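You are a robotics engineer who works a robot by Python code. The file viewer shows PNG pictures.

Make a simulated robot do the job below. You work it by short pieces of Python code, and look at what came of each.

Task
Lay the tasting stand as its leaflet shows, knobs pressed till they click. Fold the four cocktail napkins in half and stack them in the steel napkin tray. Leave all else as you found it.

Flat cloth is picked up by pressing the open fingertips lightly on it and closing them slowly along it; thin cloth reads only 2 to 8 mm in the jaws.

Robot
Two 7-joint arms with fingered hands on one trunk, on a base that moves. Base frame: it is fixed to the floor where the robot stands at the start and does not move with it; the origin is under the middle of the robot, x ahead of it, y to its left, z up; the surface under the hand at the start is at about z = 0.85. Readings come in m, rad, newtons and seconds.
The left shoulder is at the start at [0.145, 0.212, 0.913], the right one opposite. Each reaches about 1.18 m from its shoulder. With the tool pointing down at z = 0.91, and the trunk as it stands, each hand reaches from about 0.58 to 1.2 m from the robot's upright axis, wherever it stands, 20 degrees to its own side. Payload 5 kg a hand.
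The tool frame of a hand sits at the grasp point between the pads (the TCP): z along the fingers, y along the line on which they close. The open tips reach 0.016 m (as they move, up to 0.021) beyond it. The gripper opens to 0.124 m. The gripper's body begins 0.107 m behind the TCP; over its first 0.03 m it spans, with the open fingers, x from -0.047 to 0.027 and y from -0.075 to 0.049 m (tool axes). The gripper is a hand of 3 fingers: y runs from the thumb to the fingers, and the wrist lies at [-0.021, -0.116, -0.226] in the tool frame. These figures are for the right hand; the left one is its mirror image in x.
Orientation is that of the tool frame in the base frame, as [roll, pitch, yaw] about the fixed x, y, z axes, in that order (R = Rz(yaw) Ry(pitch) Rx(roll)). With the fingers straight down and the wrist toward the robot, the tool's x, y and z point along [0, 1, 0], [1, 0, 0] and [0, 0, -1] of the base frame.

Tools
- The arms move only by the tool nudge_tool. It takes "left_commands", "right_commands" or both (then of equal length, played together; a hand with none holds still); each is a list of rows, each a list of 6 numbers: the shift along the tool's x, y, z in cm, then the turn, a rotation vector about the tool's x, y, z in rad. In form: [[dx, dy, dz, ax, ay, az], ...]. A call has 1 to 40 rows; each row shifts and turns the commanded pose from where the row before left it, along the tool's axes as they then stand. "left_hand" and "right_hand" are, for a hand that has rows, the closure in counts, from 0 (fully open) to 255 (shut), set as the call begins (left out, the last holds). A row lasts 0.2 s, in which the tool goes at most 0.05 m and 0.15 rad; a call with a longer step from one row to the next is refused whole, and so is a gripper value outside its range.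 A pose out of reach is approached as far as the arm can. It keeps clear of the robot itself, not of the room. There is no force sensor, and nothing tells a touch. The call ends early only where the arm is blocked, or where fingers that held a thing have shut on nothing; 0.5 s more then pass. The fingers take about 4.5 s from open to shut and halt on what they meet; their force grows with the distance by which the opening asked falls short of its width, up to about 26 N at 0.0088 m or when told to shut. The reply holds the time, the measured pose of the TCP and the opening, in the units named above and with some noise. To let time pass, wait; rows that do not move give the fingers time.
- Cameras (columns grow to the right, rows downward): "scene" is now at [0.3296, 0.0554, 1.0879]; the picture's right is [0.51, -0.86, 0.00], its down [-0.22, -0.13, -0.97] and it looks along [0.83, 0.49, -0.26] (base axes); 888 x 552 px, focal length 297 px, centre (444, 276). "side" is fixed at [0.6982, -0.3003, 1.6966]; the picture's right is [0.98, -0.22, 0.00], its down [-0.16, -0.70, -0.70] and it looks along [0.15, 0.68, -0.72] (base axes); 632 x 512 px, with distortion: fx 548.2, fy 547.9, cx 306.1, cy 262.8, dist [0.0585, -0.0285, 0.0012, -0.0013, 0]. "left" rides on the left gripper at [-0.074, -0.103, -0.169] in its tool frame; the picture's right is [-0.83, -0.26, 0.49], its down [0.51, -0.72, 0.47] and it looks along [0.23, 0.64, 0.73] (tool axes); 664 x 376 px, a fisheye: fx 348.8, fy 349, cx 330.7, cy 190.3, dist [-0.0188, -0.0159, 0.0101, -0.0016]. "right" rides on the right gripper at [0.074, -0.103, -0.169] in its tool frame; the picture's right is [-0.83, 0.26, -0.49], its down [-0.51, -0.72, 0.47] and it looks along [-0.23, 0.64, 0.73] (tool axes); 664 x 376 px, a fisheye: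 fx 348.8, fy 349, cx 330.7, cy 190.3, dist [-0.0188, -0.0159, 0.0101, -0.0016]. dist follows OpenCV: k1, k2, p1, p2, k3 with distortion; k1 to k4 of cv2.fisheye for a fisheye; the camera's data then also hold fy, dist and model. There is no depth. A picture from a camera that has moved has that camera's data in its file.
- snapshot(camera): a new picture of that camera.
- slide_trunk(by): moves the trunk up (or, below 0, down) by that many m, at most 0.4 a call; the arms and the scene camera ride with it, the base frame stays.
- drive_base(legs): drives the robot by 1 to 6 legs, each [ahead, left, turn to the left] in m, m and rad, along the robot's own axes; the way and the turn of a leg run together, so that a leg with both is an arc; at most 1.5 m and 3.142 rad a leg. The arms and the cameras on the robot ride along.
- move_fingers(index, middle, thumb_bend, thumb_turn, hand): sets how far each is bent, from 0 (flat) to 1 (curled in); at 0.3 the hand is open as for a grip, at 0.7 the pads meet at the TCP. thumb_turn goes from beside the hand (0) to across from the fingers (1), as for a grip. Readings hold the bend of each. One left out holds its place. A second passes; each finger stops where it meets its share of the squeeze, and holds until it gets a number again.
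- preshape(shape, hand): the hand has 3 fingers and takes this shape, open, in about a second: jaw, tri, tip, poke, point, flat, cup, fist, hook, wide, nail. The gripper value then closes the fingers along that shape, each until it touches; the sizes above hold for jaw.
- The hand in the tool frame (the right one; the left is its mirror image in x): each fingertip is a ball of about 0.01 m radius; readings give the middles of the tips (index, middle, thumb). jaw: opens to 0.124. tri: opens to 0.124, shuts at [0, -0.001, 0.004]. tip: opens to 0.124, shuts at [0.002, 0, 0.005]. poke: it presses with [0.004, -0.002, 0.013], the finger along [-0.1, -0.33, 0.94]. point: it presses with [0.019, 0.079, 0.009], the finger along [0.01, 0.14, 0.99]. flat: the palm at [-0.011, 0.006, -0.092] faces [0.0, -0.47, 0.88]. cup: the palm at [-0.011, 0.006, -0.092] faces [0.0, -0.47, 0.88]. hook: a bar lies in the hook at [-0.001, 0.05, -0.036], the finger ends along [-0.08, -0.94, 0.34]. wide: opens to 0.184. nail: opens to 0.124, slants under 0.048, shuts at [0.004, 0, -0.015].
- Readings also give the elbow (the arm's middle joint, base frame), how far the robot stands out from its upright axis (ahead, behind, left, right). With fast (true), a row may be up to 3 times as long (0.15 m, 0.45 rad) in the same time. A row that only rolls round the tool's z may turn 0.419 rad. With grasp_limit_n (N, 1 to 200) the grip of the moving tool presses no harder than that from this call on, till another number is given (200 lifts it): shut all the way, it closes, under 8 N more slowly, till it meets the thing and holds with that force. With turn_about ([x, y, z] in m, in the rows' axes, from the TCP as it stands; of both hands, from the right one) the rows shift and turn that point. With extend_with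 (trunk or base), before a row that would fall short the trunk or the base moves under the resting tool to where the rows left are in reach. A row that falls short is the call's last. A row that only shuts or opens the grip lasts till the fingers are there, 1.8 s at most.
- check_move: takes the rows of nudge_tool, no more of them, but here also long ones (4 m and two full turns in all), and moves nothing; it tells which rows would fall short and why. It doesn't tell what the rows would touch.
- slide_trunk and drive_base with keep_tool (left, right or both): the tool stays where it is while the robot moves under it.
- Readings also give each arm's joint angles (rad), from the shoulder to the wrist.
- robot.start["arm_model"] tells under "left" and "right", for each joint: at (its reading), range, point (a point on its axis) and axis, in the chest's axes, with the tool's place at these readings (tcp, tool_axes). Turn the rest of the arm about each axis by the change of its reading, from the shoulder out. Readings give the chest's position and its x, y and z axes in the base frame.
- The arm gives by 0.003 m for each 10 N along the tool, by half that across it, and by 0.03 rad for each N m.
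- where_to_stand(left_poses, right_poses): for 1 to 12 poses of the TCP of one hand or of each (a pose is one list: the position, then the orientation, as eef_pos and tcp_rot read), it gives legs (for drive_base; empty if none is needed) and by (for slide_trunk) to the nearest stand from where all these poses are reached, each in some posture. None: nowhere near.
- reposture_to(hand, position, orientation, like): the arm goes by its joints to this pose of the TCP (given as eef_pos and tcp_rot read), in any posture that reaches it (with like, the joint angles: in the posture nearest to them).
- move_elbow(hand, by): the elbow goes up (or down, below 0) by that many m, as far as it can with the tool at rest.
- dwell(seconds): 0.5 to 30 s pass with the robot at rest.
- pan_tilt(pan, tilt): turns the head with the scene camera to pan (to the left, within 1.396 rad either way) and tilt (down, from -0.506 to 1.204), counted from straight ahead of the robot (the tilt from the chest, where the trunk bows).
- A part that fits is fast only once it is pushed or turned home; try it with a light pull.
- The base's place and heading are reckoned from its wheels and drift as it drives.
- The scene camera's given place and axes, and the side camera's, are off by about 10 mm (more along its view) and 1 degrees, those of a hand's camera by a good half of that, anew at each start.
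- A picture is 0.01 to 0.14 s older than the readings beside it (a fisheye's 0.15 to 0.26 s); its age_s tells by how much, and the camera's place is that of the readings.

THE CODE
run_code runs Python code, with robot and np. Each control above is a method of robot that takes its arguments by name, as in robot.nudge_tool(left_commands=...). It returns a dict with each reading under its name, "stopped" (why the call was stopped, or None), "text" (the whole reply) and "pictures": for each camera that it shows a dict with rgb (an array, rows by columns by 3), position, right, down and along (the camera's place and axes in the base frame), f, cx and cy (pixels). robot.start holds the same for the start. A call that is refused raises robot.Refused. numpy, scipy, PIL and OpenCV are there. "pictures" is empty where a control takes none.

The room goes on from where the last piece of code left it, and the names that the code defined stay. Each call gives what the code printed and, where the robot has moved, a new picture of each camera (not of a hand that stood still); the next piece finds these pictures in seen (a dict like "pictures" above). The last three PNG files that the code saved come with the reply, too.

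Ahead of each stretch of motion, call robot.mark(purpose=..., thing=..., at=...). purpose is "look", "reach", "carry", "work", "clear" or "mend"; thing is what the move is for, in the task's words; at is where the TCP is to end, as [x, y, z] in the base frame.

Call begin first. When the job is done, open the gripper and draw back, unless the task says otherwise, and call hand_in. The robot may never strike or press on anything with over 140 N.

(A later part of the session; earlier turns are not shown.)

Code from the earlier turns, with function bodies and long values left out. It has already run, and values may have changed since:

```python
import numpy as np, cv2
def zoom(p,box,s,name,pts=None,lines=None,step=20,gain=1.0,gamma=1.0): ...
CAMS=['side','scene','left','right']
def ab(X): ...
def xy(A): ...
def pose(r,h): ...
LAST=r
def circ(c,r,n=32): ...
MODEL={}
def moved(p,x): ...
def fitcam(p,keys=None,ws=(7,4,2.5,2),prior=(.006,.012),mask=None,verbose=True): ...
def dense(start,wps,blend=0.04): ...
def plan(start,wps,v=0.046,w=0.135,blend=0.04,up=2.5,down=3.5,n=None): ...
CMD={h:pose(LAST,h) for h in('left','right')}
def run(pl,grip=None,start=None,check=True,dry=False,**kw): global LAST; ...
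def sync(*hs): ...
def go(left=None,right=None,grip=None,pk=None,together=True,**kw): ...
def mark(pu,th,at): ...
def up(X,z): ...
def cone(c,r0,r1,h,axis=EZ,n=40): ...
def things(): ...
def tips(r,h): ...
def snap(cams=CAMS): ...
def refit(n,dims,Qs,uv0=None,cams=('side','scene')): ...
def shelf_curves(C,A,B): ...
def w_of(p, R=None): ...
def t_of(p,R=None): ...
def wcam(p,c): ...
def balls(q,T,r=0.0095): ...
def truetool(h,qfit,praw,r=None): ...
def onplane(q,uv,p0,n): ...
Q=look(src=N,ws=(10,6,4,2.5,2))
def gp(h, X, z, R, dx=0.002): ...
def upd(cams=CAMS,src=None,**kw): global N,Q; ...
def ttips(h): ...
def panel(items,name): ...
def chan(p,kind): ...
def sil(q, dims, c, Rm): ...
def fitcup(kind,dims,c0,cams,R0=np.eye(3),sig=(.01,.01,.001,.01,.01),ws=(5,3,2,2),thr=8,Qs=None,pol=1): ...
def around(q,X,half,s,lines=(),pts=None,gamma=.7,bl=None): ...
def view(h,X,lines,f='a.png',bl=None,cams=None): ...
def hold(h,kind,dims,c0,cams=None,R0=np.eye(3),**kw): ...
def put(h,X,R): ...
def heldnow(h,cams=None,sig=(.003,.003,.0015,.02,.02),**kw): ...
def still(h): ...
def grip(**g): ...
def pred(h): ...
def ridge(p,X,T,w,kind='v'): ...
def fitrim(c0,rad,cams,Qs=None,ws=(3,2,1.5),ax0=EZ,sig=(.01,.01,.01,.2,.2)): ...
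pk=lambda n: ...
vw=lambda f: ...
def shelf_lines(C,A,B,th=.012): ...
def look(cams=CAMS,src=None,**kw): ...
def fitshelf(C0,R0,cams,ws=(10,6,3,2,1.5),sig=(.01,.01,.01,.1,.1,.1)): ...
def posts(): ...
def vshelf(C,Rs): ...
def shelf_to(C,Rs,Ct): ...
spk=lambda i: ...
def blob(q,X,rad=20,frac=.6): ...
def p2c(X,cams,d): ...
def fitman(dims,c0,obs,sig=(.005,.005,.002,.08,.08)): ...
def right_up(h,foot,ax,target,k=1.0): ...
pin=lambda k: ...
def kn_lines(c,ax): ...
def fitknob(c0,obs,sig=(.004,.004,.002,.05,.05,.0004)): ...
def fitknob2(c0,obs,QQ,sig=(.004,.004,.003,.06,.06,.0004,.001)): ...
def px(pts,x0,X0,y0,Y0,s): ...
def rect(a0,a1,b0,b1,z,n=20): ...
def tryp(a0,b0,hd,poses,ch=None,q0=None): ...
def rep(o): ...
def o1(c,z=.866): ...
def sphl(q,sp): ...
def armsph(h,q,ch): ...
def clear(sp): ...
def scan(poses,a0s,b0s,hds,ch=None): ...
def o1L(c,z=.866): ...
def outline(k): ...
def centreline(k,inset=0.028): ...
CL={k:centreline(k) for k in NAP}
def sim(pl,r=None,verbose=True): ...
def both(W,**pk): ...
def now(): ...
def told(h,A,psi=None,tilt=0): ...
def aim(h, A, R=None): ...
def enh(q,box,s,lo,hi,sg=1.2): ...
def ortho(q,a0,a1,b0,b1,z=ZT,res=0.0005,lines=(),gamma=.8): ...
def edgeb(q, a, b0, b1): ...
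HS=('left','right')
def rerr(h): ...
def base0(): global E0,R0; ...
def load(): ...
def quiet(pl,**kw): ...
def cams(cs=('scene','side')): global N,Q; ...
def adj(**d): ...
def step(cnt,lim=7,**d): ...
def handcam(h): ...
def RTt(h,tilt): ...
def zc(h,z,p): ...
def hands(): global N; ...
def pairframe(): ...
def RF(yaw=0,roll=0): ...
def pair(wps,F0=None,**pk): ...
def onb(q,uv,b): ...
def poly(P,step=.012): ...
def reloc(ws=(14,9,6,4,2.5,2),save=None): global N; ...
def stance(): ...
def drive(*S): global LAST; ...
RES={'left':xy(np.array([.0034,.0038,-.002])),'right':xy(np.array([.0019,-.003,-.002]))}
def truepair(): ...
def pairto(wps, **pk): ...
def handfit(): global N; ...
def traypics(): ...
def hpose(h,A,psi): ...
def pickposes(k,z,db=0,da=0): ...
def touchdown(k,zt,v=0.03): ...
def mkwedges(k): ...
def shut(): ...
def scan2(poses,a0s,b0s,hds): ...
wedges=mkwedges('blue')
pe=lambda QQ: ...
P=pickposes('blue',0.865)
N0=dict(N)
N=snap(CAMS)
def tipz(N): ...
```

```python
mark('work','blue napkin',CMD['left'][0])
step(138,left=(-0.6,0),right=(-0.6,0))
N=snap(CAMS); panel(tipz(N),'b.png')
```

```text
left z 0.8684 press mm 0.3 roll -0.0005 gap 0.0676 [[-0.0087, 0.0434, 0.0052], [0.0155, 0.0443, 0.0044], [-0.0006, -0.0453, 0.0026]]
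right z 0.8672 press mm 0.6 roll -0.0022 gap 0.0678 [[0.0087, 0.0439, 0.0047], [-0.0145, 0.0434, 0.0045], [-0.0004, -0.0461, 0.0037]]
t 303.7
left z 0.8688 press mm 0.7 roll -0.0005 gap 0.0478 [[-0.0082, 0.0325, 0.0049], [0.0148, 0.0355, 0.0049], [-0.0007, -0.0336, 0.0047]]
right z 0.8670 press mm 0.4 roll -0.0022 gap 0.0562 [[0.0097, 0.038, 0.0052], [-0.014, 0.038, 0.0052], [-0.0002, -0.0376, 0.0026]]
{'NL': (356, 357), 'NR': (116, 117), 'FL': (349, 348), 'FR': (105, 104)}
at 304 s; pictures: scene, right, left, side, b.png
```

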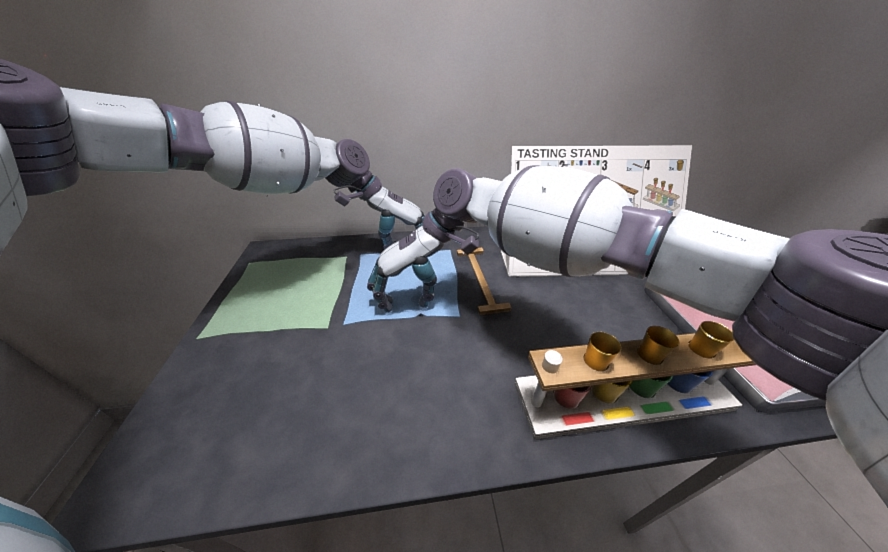

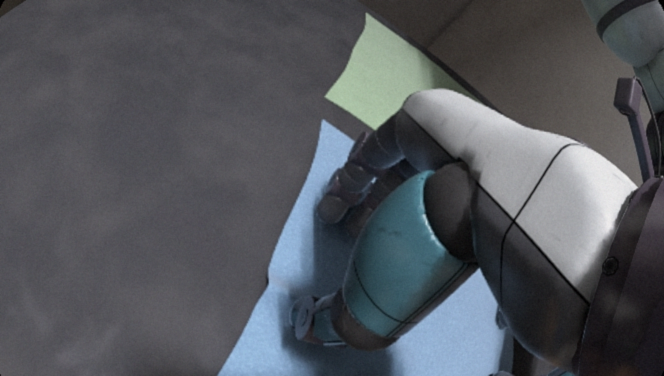

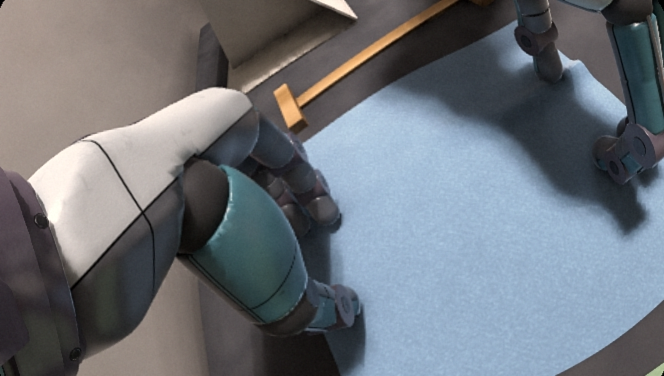

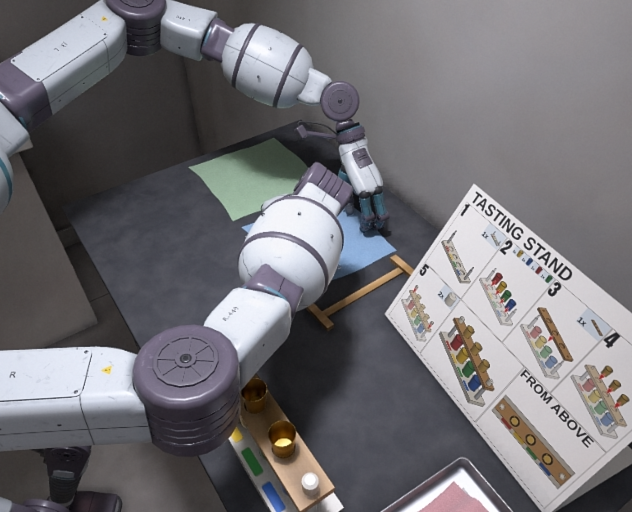

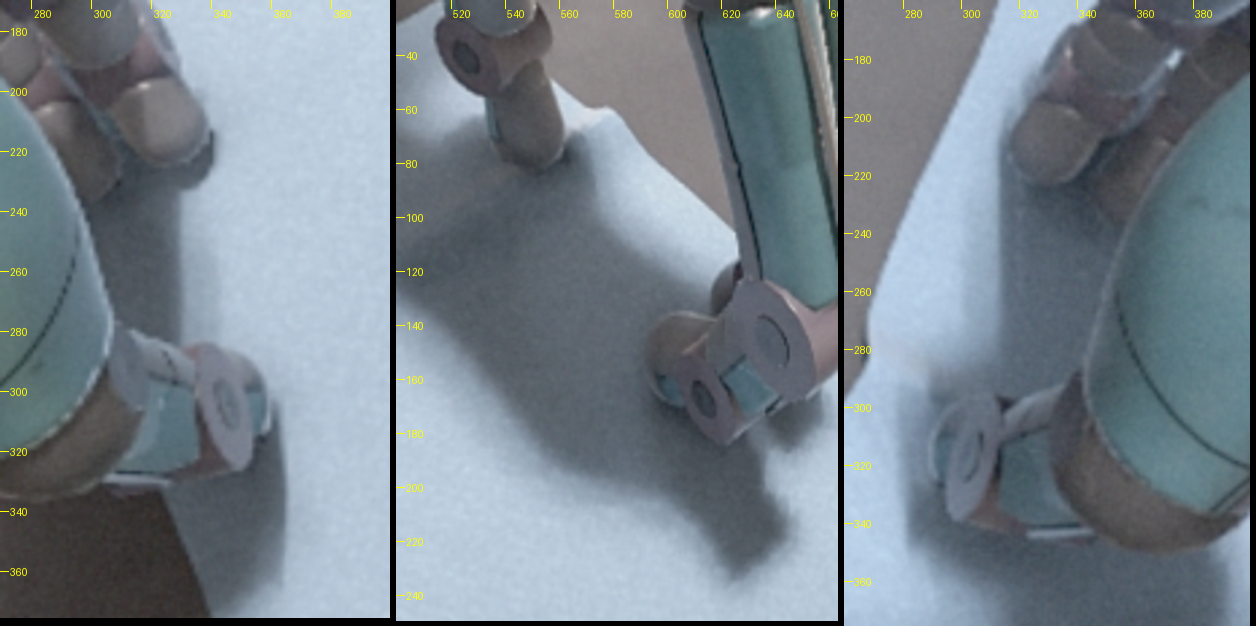

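```python
mark('mend','blue napkin',CMD['left'][0])
pl=adj(left=(1.2,-0.5),right=(0,-0.3)); pl={h:v*2 for h,v in pl.items()}
r=quiet(pl,grip={h:112 for h in HS},grasp_limit_n=7); load(); cams(); pe(Q)
quiet(adj(left=(-2.2,0),right=(-0.6,-0.4))); load()
N=snap(CAMS); panel(tipz(N),'b.png')
```

```text
left z 0.8700 press mm 0.7 roll -0.0002 gap 0.0678 [[-0.0088, 0.0445, 0.0048], [0.0144, 0.0436, 0.0043], [0.0001, -0.0453, 0.0047]]
right z 0.8670 press mm 0.4 roll 0.003 gap 0.0732 [[0.009, 0.0432, 0.0054], [-0.0152, 0.0436, 0.0044], [0.0006, -0.0504, 0.0041]]
{'NL': (356, 356), 'NR': (111, 113), 'FL': (349, 345), 'FR': (105, 104)}
STOPPED stopped in row 1 (right hand): the held thing left the tool; the commanded pose is now the measured one
left z 0.8683 press mm 1.2 roll -0.0002 gap 0.068 [[-0.0088, 0.0445, 0.0048], [0.0144, 0.0436, 0.0043], [0.0001, -0.0453, 0.0047]]
right z 0.8670 press mm 1.0 roll -0.0 gap 0.0682 [[0.0084, 0.043, 0.005], [-0.0152, 0.0436, 0.0044], [0.0, -0.0456, 0.004]]
at 305 s; pictures: scene, right, left, side, b.png
```

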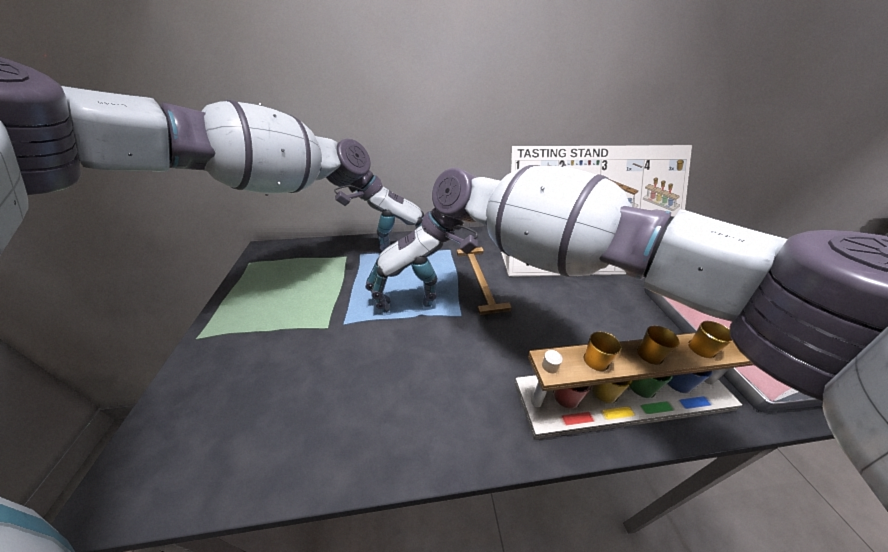

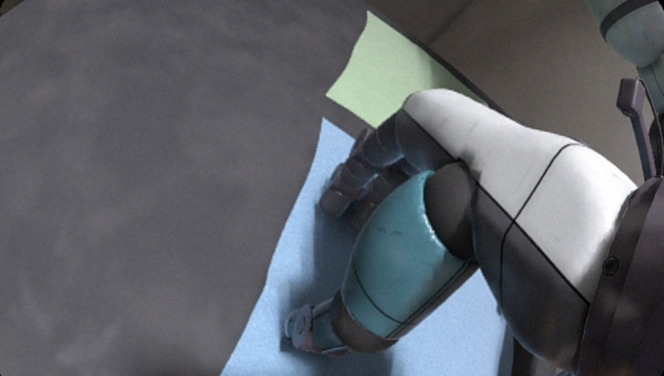

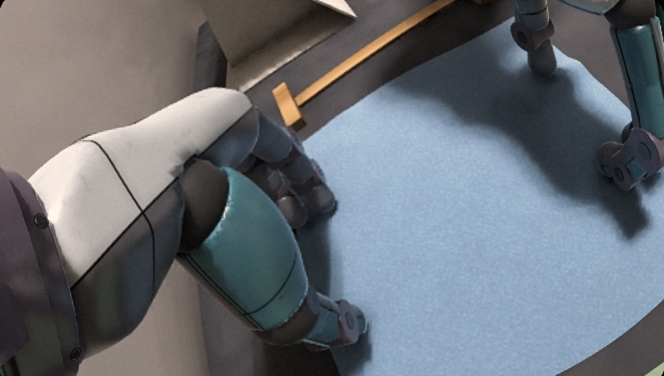

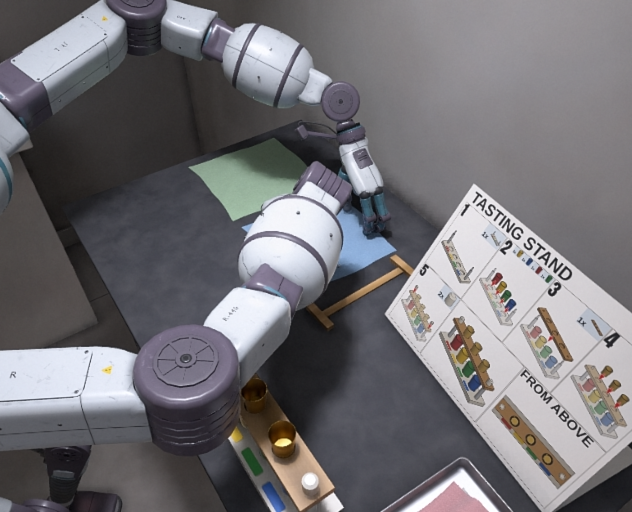

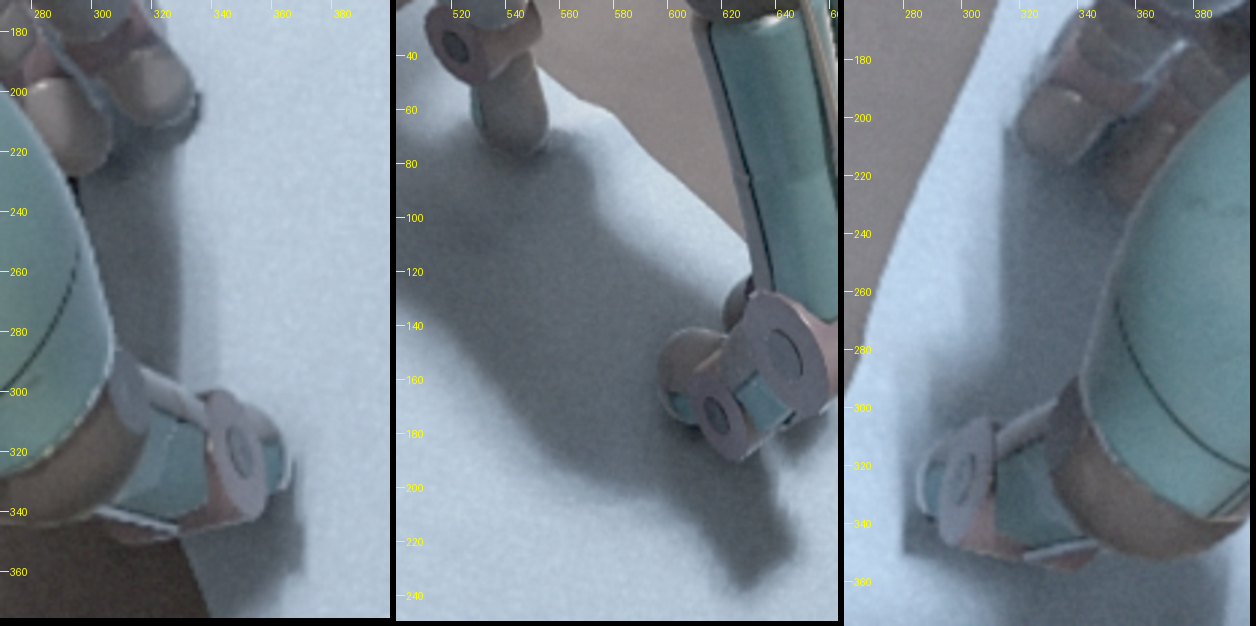

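```python
print(LAST['text'][:600])
def tilts():
    out={}
    for h in HS:
        R=pose(LAST,h)[1]; out[h]=(round(float(np.degrees(np.arcsin(R[2,1]))),2),round(float(np.degrees(np.arcsin(R[2,0]))),2))
    return out
print('told tilt (y up, x up)',tilts(),{h:round(float(np.degrees(np.arcsin(CMD[h][1][2,1]))),2) for h in HS})
```

```text
t: 305.2
left_eef_pos: [1.0178, 0.5749, 0.8683]
left_tcp_rot: [3.138, -0.001, 0.288]
left_finger_gap: 0.068
left_shape: jaw
left_bend: [0.48, 0.48, 0.48, 1.0]
left_fingertips: [[-0.0088, 0.0445, 0.0048], [0.0144, 0.0436, 0.0043], [0.0001, -0.0453, 0.0047]]
left_joint angles: [-0.621, 2.058, 0.822, 1.438, 2.423, -0.794, -1.08]
left_elbow: [0.6309, 0.878, 1.2411]
right_eef_pos: [0.8298, 0.5268, 0.867]
right_tcp_rot: [3.14, -0.002, -2.859]
right_finger_gap: 0.0682
right_shape: jaw
right_bend: [0.48, 0.48, 0.48, 1.0]
right_fingertips: [[0.0084, 0.043, 0.005], [-0.0152, 0.0436, 0.0044], [0.0, -0.04
told tilt (y up, x up) {'left': (0.21, 0.06), 'right': (0.09, 0.11)} {'left': 0.2, 'right': 0.1}
at 305 s; pictures: none, as the robot has not moved
```

```python
sync(); base0()
mark('work','blue napkin',CMD['left'][0])
step(140,left=(-1.2,0),right=(-0.9,0)); print(tilts())
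N=snap(CAMS); panel(tipz(N),'b.png')
```

```text
left z 0.8682 press mm 1.1 roll -0.002 gap 0.068 [[-0.0087, 0.0434, 0.0047], [0.0144, 0.0436, 0.0043], [0.0001, -0.0453, 0.0047]]
right z 0.8669 press mm 0.8 roll 0.0 gap 0.0706 [[0.0082, 0.045, 0.0051], [-0.0147, 0.0448, 0.0053], [0.0006, -0.0468, 0.0051]]
STOPPED stopped in row 1 (left hand): the held thing left the tool; the commanded pose is now the measured one
t 307.4
left z 0.8684 press mm 1.3 roll -0.002 gap 0.0538 [[-0.0085, 0.0366, 0.0045], [0.0157, 0.037, 0.0051], [0.0005, -0.0375, 0.0037]]
right z 0.8667 press mm 0.6 roll -0.001 gap 0.0504 [[0.0084, 0.0309, 0.0038], [-0.0147, 0.0331, 0.0041], [0.0005, -0.0354, 0.0037]]
{'NL': (347, 358), 'NR': (118, 119), 'FL': (342, 352), 'FR': (113, 112)}
{'left': (0.32, 0.06), 'right': (0.03, 0.11)}
at 307 s; pictures: scene, right, left, side, b.png
```

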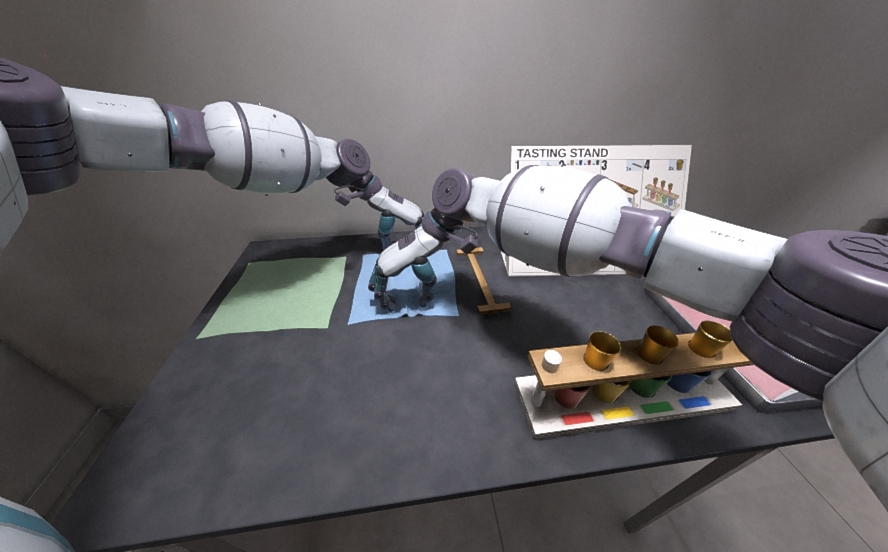

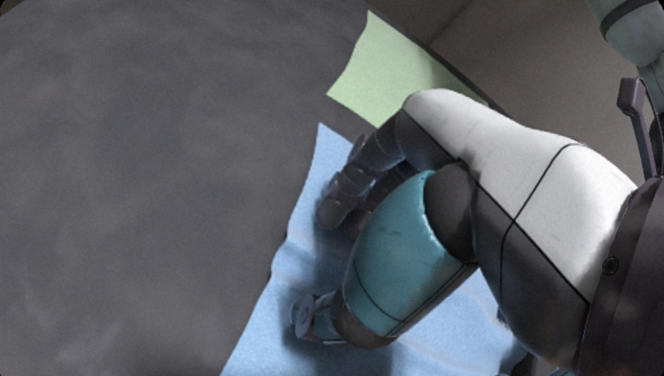

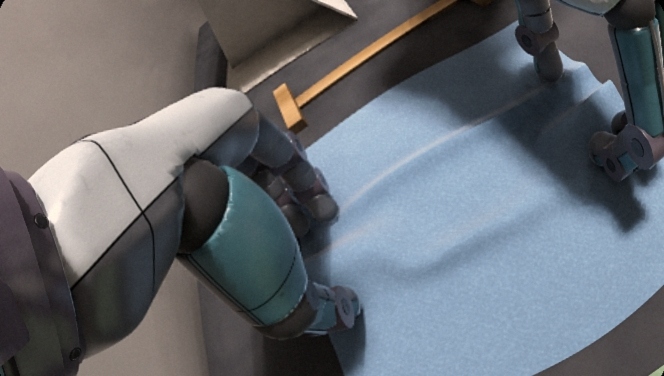

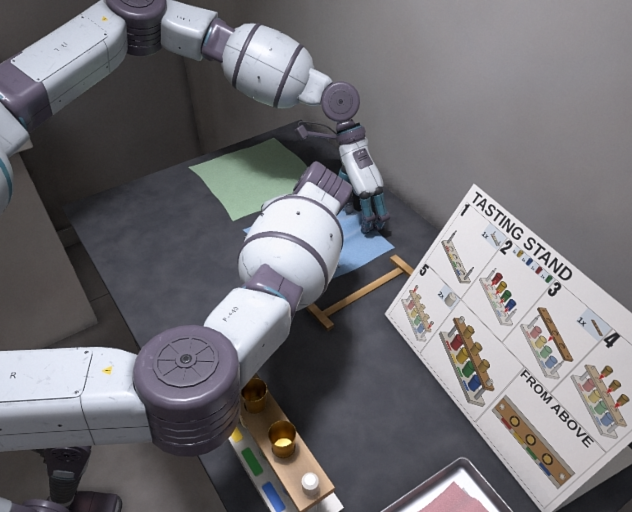

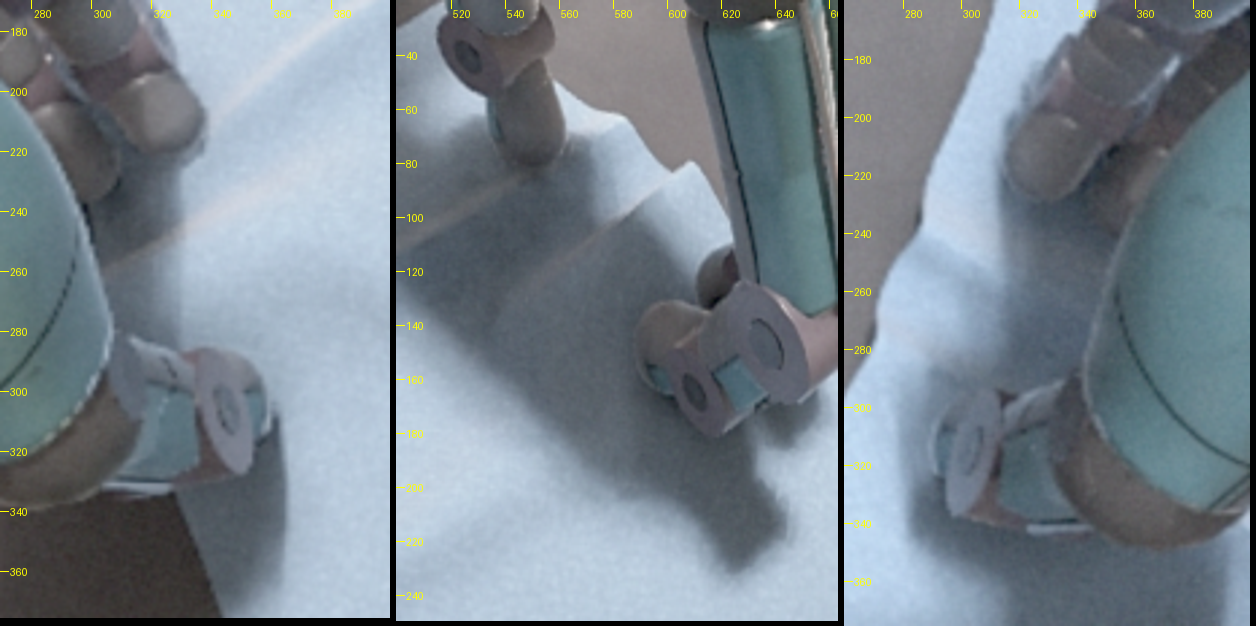

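```python
sync(); base0()
quiet(adj(left=(-0.7,0),right=(-0.5,0))); load()
shut(); print(tilts())
N=snap(CAMS); panel(tipz(N),'b.png')
```

```text
left z 0.8684 press mm 0.7 roll 0.002 gap 0.0556 [[-0.0085, 0.0366, 0.0045], [0.0157, 0.037, 0.0051], [0.0004, -0.0401, 0.0038]]
right z 0.8668 press mm 0.6 roll -0.0012 gap 0.0494 [[0.0088, 0.0317, 0.0048], [-0.0147, 0.0331, 0.0041], [0.0005, -0.0354, 0.0037]]
left z 0.8697 press mm 2.0 roll 0.0061 gap 0.0 [[-0.008, 0.0037, 0.0048], [0.0165, 0.001, 0.0032], [0.0004, -0.0142, 0.0051]]
right z 0.8667 press mm 0.5 roll 0.001 gap 0.007 [[0.0094, 0.0092, 0.0046], [-0.0149, 0.0088, 0.0038], [0.0017, -0.0113, 0.0019]]
left z 0.8695 press mm 1.8 roll 0.0061 gap 0.0 [[-0.0096, 0.0061, 0.0061], [0.0148, 0.001, 0.0051], [-0.0002, -0.0117, 0.0038]]
right z 0.8669 press mm 0.7 roll 0.001 gap 0.0044 [[0.0079, 0.009, 0.0033], [-0.0149, 0.0082, 0.0041], [0.0009, -0.01, 0.0017]]
{'NL': (321, 359), 'NR': (142, 90), 'FL': (330, 353), 'FR': (143, 142)}
{'left': (-0.03, 0.11), 'right': (0.09, 0.11)}
at 314 s; pictures: scene, right, left, side, b.png
```

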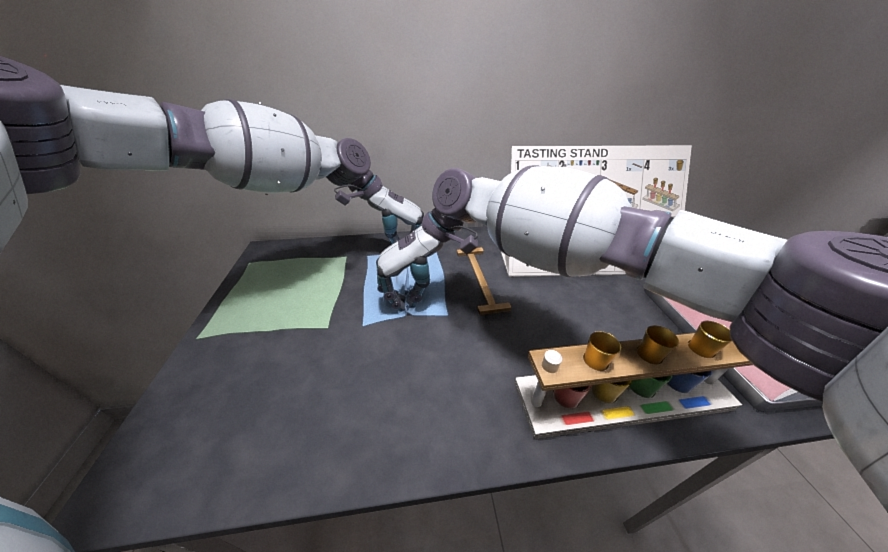

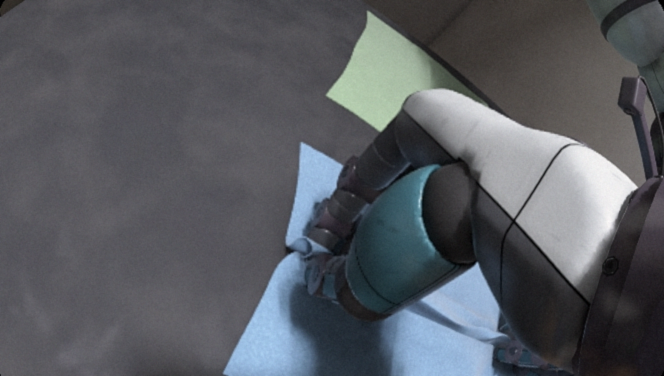

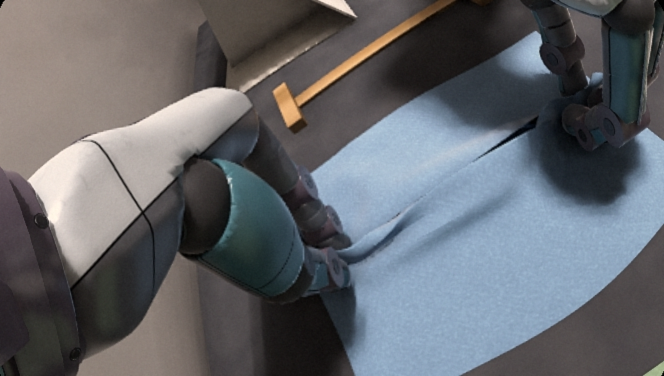

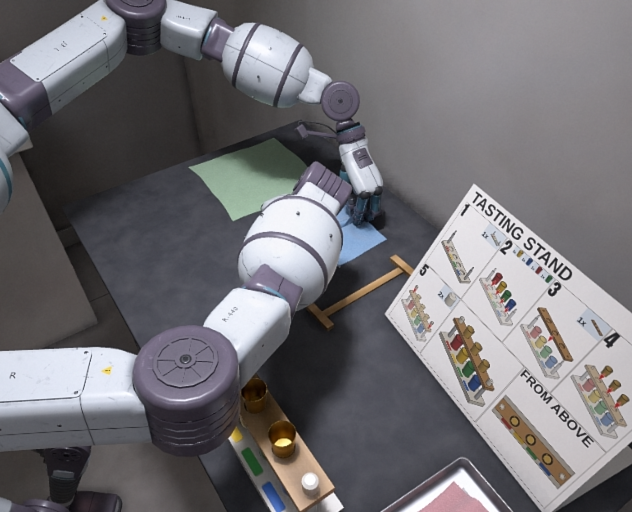

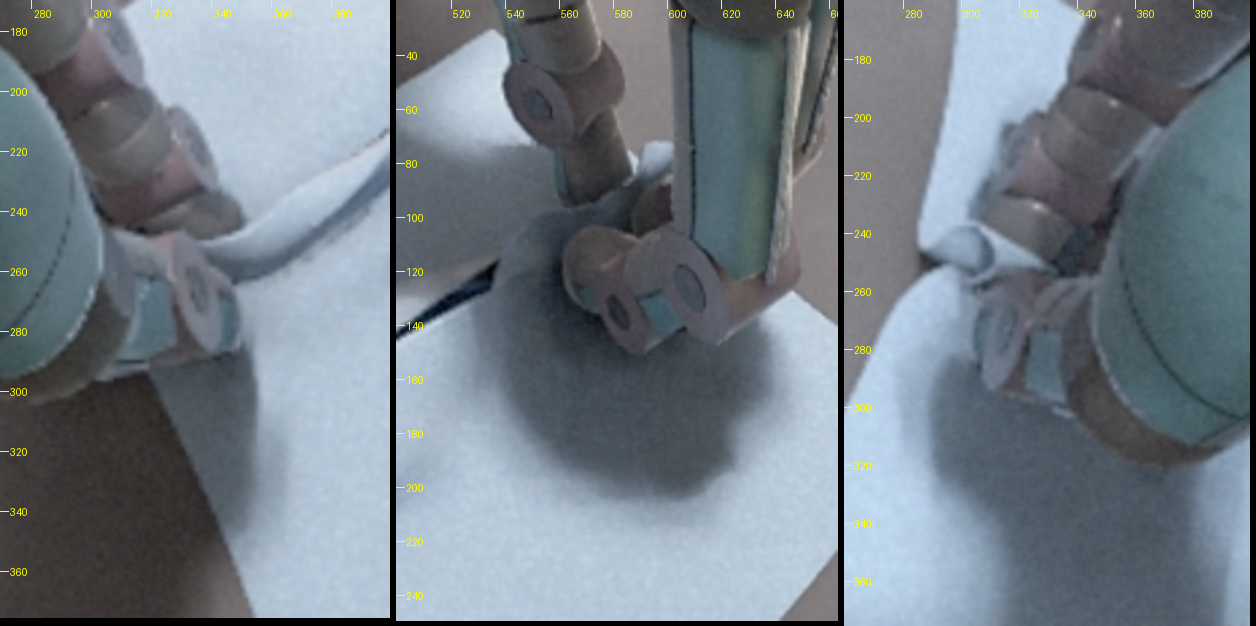

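```python
A,y=truepair(); print(A,y)
pl=pairto([((A[0],A[1],A[2]+0.045),y)],v=0.009,up=3,down=2)
mark('carry','blue napkin',pl['left'][-1][0])
r=run(pl); load()
N=snap(CAMS); panel(tipz(N),'b.png')
```

```text
[1.0506 0.2285 0.8647] -1.2220456507039368
left n 8 t 315.8 at [1.1522 0.1964 0.9121] err mm [ 0.   0.  -0.6] rot [ 0.004 -0.001  0.   ] gap 0.0 elbow [0.89 0.62 1.26] q [-0.543, 2.047, 0.819, 1.454, 2.396, -0.85, -1.026]
right n 8 t 315.8 at [0.9594 0.2143 0.911 ] err mm [ 0.4 -0.3 -0.2] rot [ 0.001 -0.    -0.   ] gap 0.0026 elbow [ 0.61 -0.15  1.15] q [2.101, -0.035, -1.604, 1.299, 2.068, -1.114, -0.953]
left z 0.9121 press mm -0.6 roll 0.0039 gap 0.0 [[-0.0096, 0.0061, 0.0061], [0.0148, 0.001, 0.0051], [-0.0002, -0.0117, 0.0038]]
right z 0.9110 press mm -0.2 roll 0.001 gap 0.0026 [[0.0082, 0.0089, 0.0049], [-0.016, 0.0067, 0.0034], [0.0009, -0.01, 0.0017]]
at 316 s; pictures: scene, right, left, side, b.png
```

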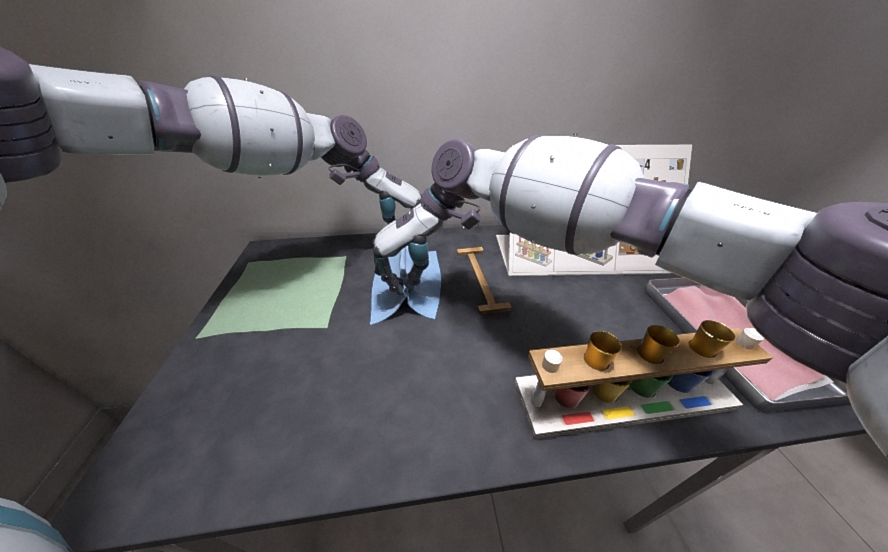

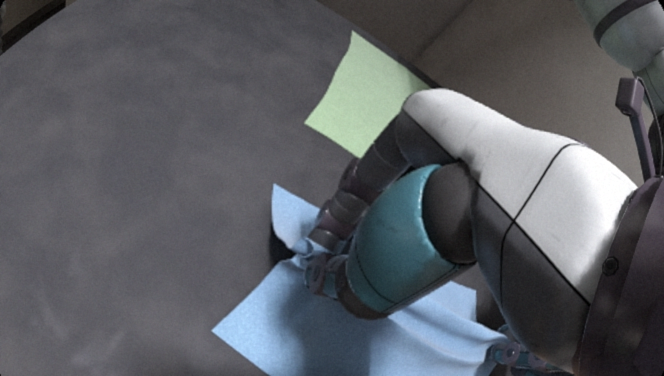

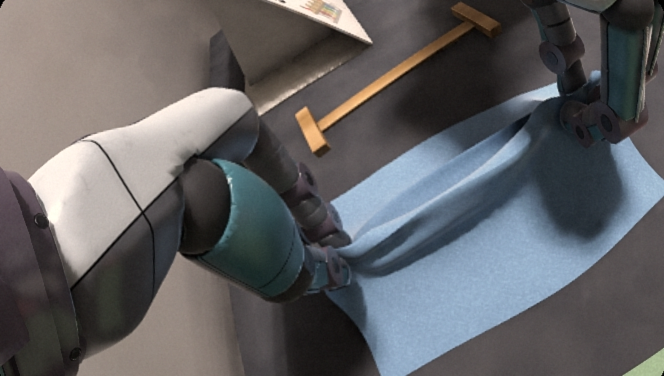

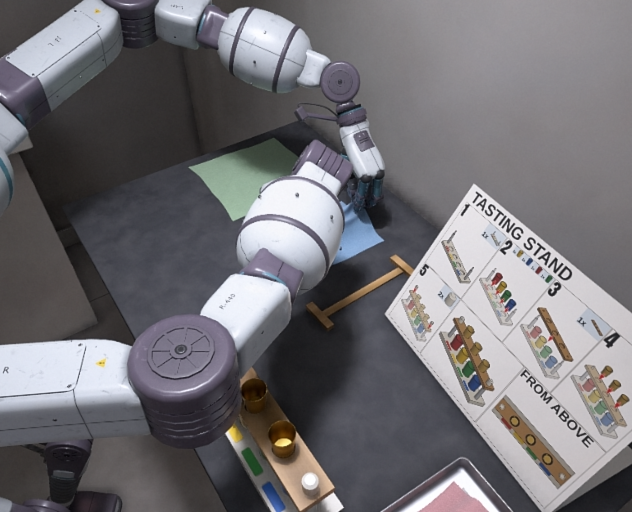

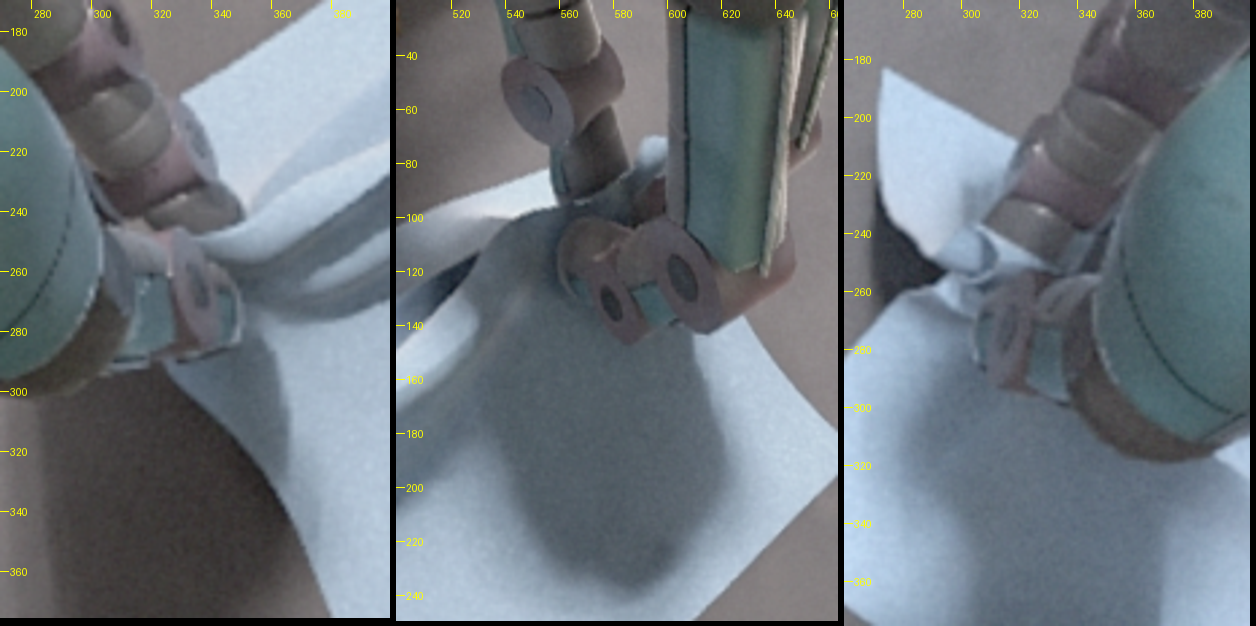

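```python
A,y=truepair(); st=stance()
pl=pairto([((A[0]-0.004,A[1]+0.002,1.0),y,0.05),((st[0]+0.668,st[1]+0.0,1.163),-1.0)],v=0.022,up=3,down=4); sim(pl)
mark('carry','blue napkin',pl['left'][-1][0])
r=run(pl); load(); now()
handfit()
panel([around(Q['side'],xy(np.array([.92,.3,1.11])),100,4),around(Q['scene'],xy(np.array([.88,.3,1.11])),100,4)],'a.png')
```

```text
18 {'room': (np.float64(0.059), 'left', 'wall4', 0), 'self': (np.float64(0.1), 14, 13, 17), 'lim': (np.float64(0.37), 'right', 2, 3)} {'left': array([0.8 , 0.74, 1.28]), 'right': array([ 0.58, -0.17,  1.32])}
left n 18 t 319.7 at [1.0238 0.2779 1.1658] err mm [ 0.1  0.3 -0.2] rot [ 0.002 -0.003 -0.004] gap 0.0 elbow [0.8  0.74 1.28] q [0.04, 1.805, 0.822, 1.773, 2.197, -1.271, -0.609]
right n 18 t 319.7 at [0.8306 0.2951 1.1646] err mm [0.1 0.1 0.1] rot [ 0.001 -0.    -0.006] gap 0.0026 elbow [ 0.58 -0.17  1.31] q [2.421, 0.026, -1.41, 1.613, 2.21, -1.161, -0.567]
left z 1.1658 press mm -0.2 roll 0.0018 gap 0.0 [[-0.0096, 0.0061, 0.0061], [0.0148, 0.001, 0.0051], [-0.0002, -0.0117, 0.0038]]
right z 1.1646 press mm 0.1 roll 0.001 gap 0.0026 [[0.0082, 0.0089, 0.0049], [-0.016, 0.0067, 0.0034], [0.0009, -0.01, 0.0017]]
left clear (np.float64(0.19093429946900514), 'wall4')
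right clear (np.float64(0.2570852834095606), 'brass3')
left true [1.0266 0.3037 1.1663] n 198 res mm [13.7  4.3  0.5]
right true [0.8276 0.3233 1.1461] n 5 res mm [  8.3  14.2 -18.5]
at 320 s; pictures: scene, right, left, side, a.png
```

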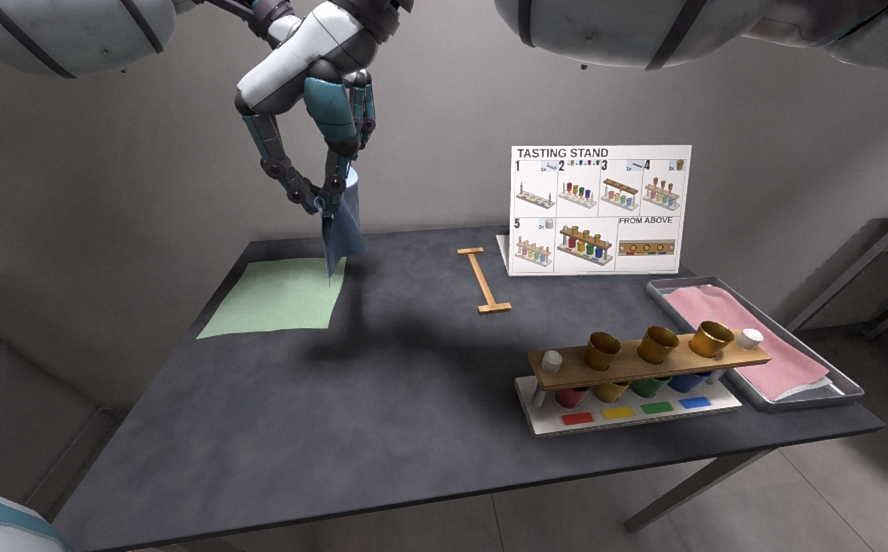

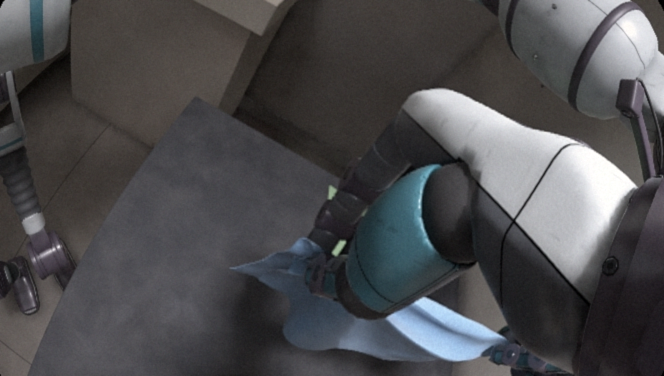

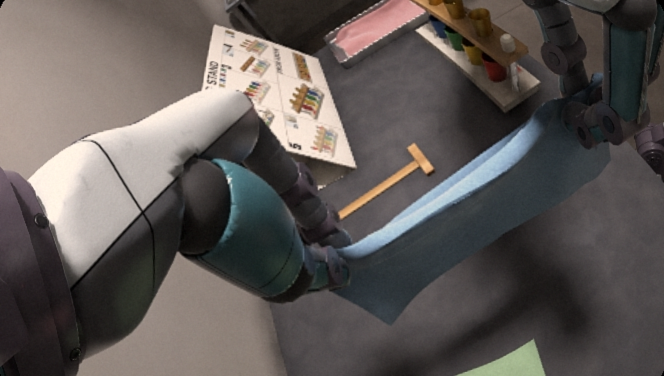

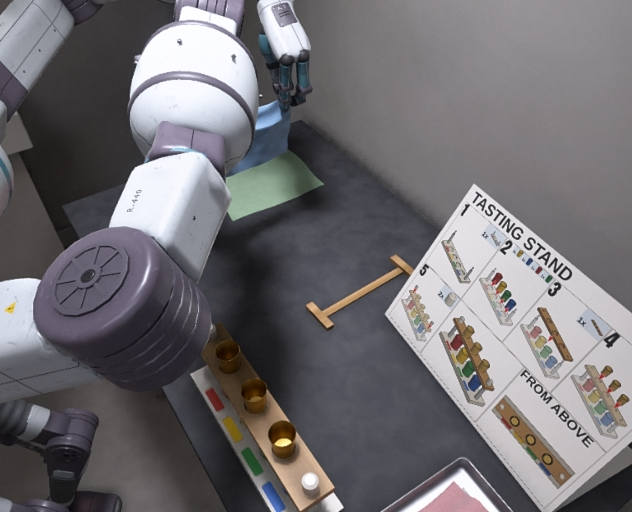

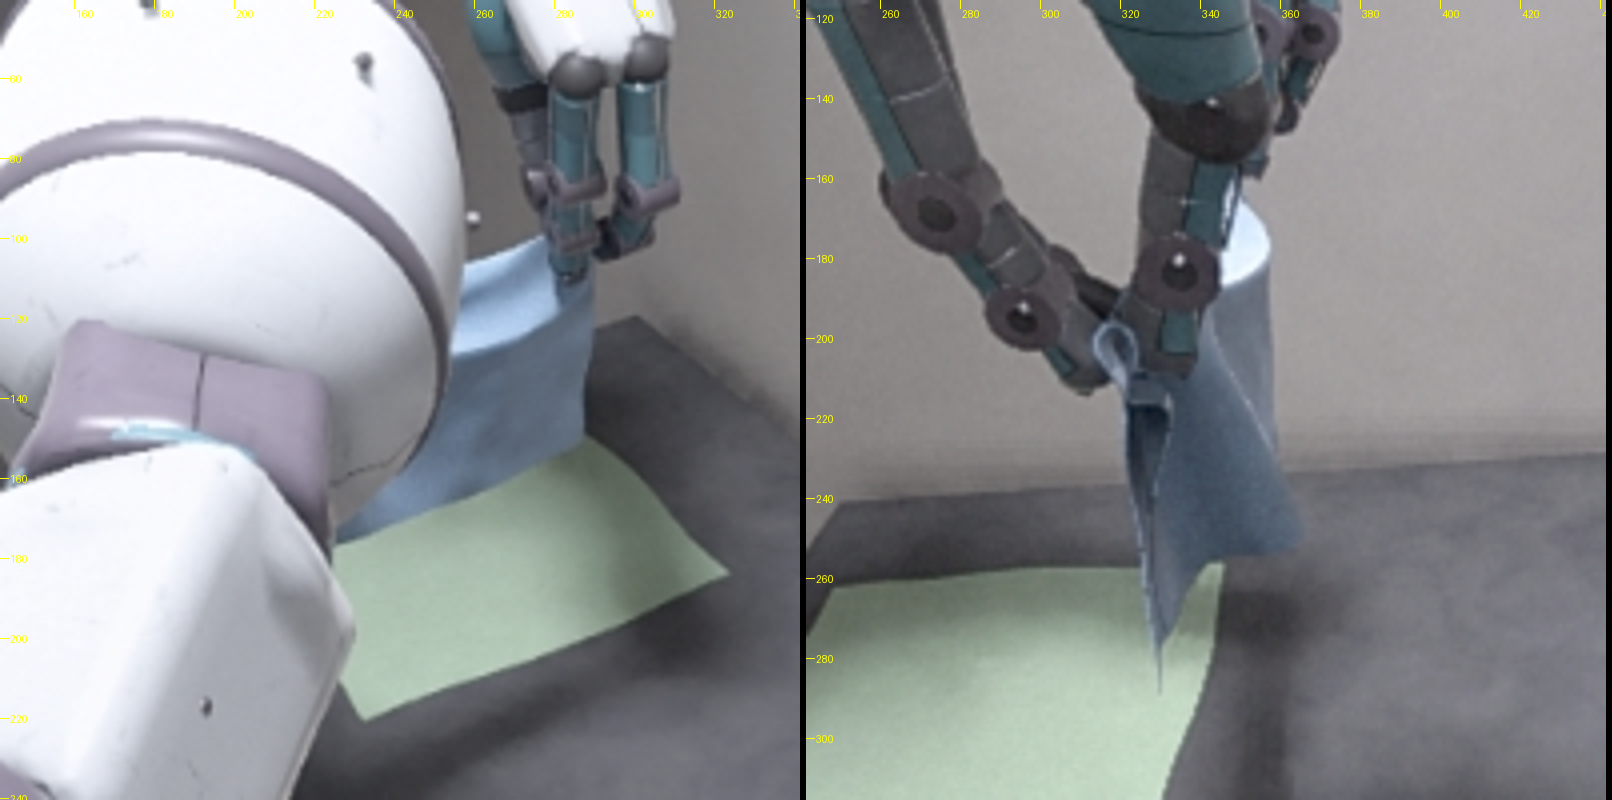

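```python
mark('carry','blue napkin',t_of(xy(np.array([0.9,-0.33,1.163]))))
drive((0.131,-0.335,stance()[2]+0.3)); reloc(); print(truepair()); base0()
handfit()
panel([zoom(N['scene'],(290,150,400,310),5,'/tmp/t.bmp',gamma=.7),zoom(N['left'],(300,80,664,376),2.7,'/tmp/t.bmp',gamma=.6)],'a.png')
zoom(N['right'],(200,200,560,376),4,'b.png',gamma=.6)
```

```text
legs [[ 0.266 -0.594  0.005]] t 326.2 stopped None gaps [0.0, 0.0026]
fit n 427 inl 424 med 0.2 x [-0.0023  0.0019  0.0012  0.0003  0.0008  0.0117]
tilt [0.0003 0.0008] dz 0.0008 DR yaw 0.0501 base [  0.111  -0.344 -35.264]
(array([ 0.7845, -0.3401,  1.1627]), np.float64(-1.1444144187389784))
left true [ 0.8854 -0.342   1.1626] n 101 res mm [ 7.2  3.5 -2.8]
right true [ 0.6887 -0.3377  1.1628] n 267 res mm [ 4.1 -2.6 -1.7]
at 327 s; pictures: scene, right, left, side, a.png, b.png
```

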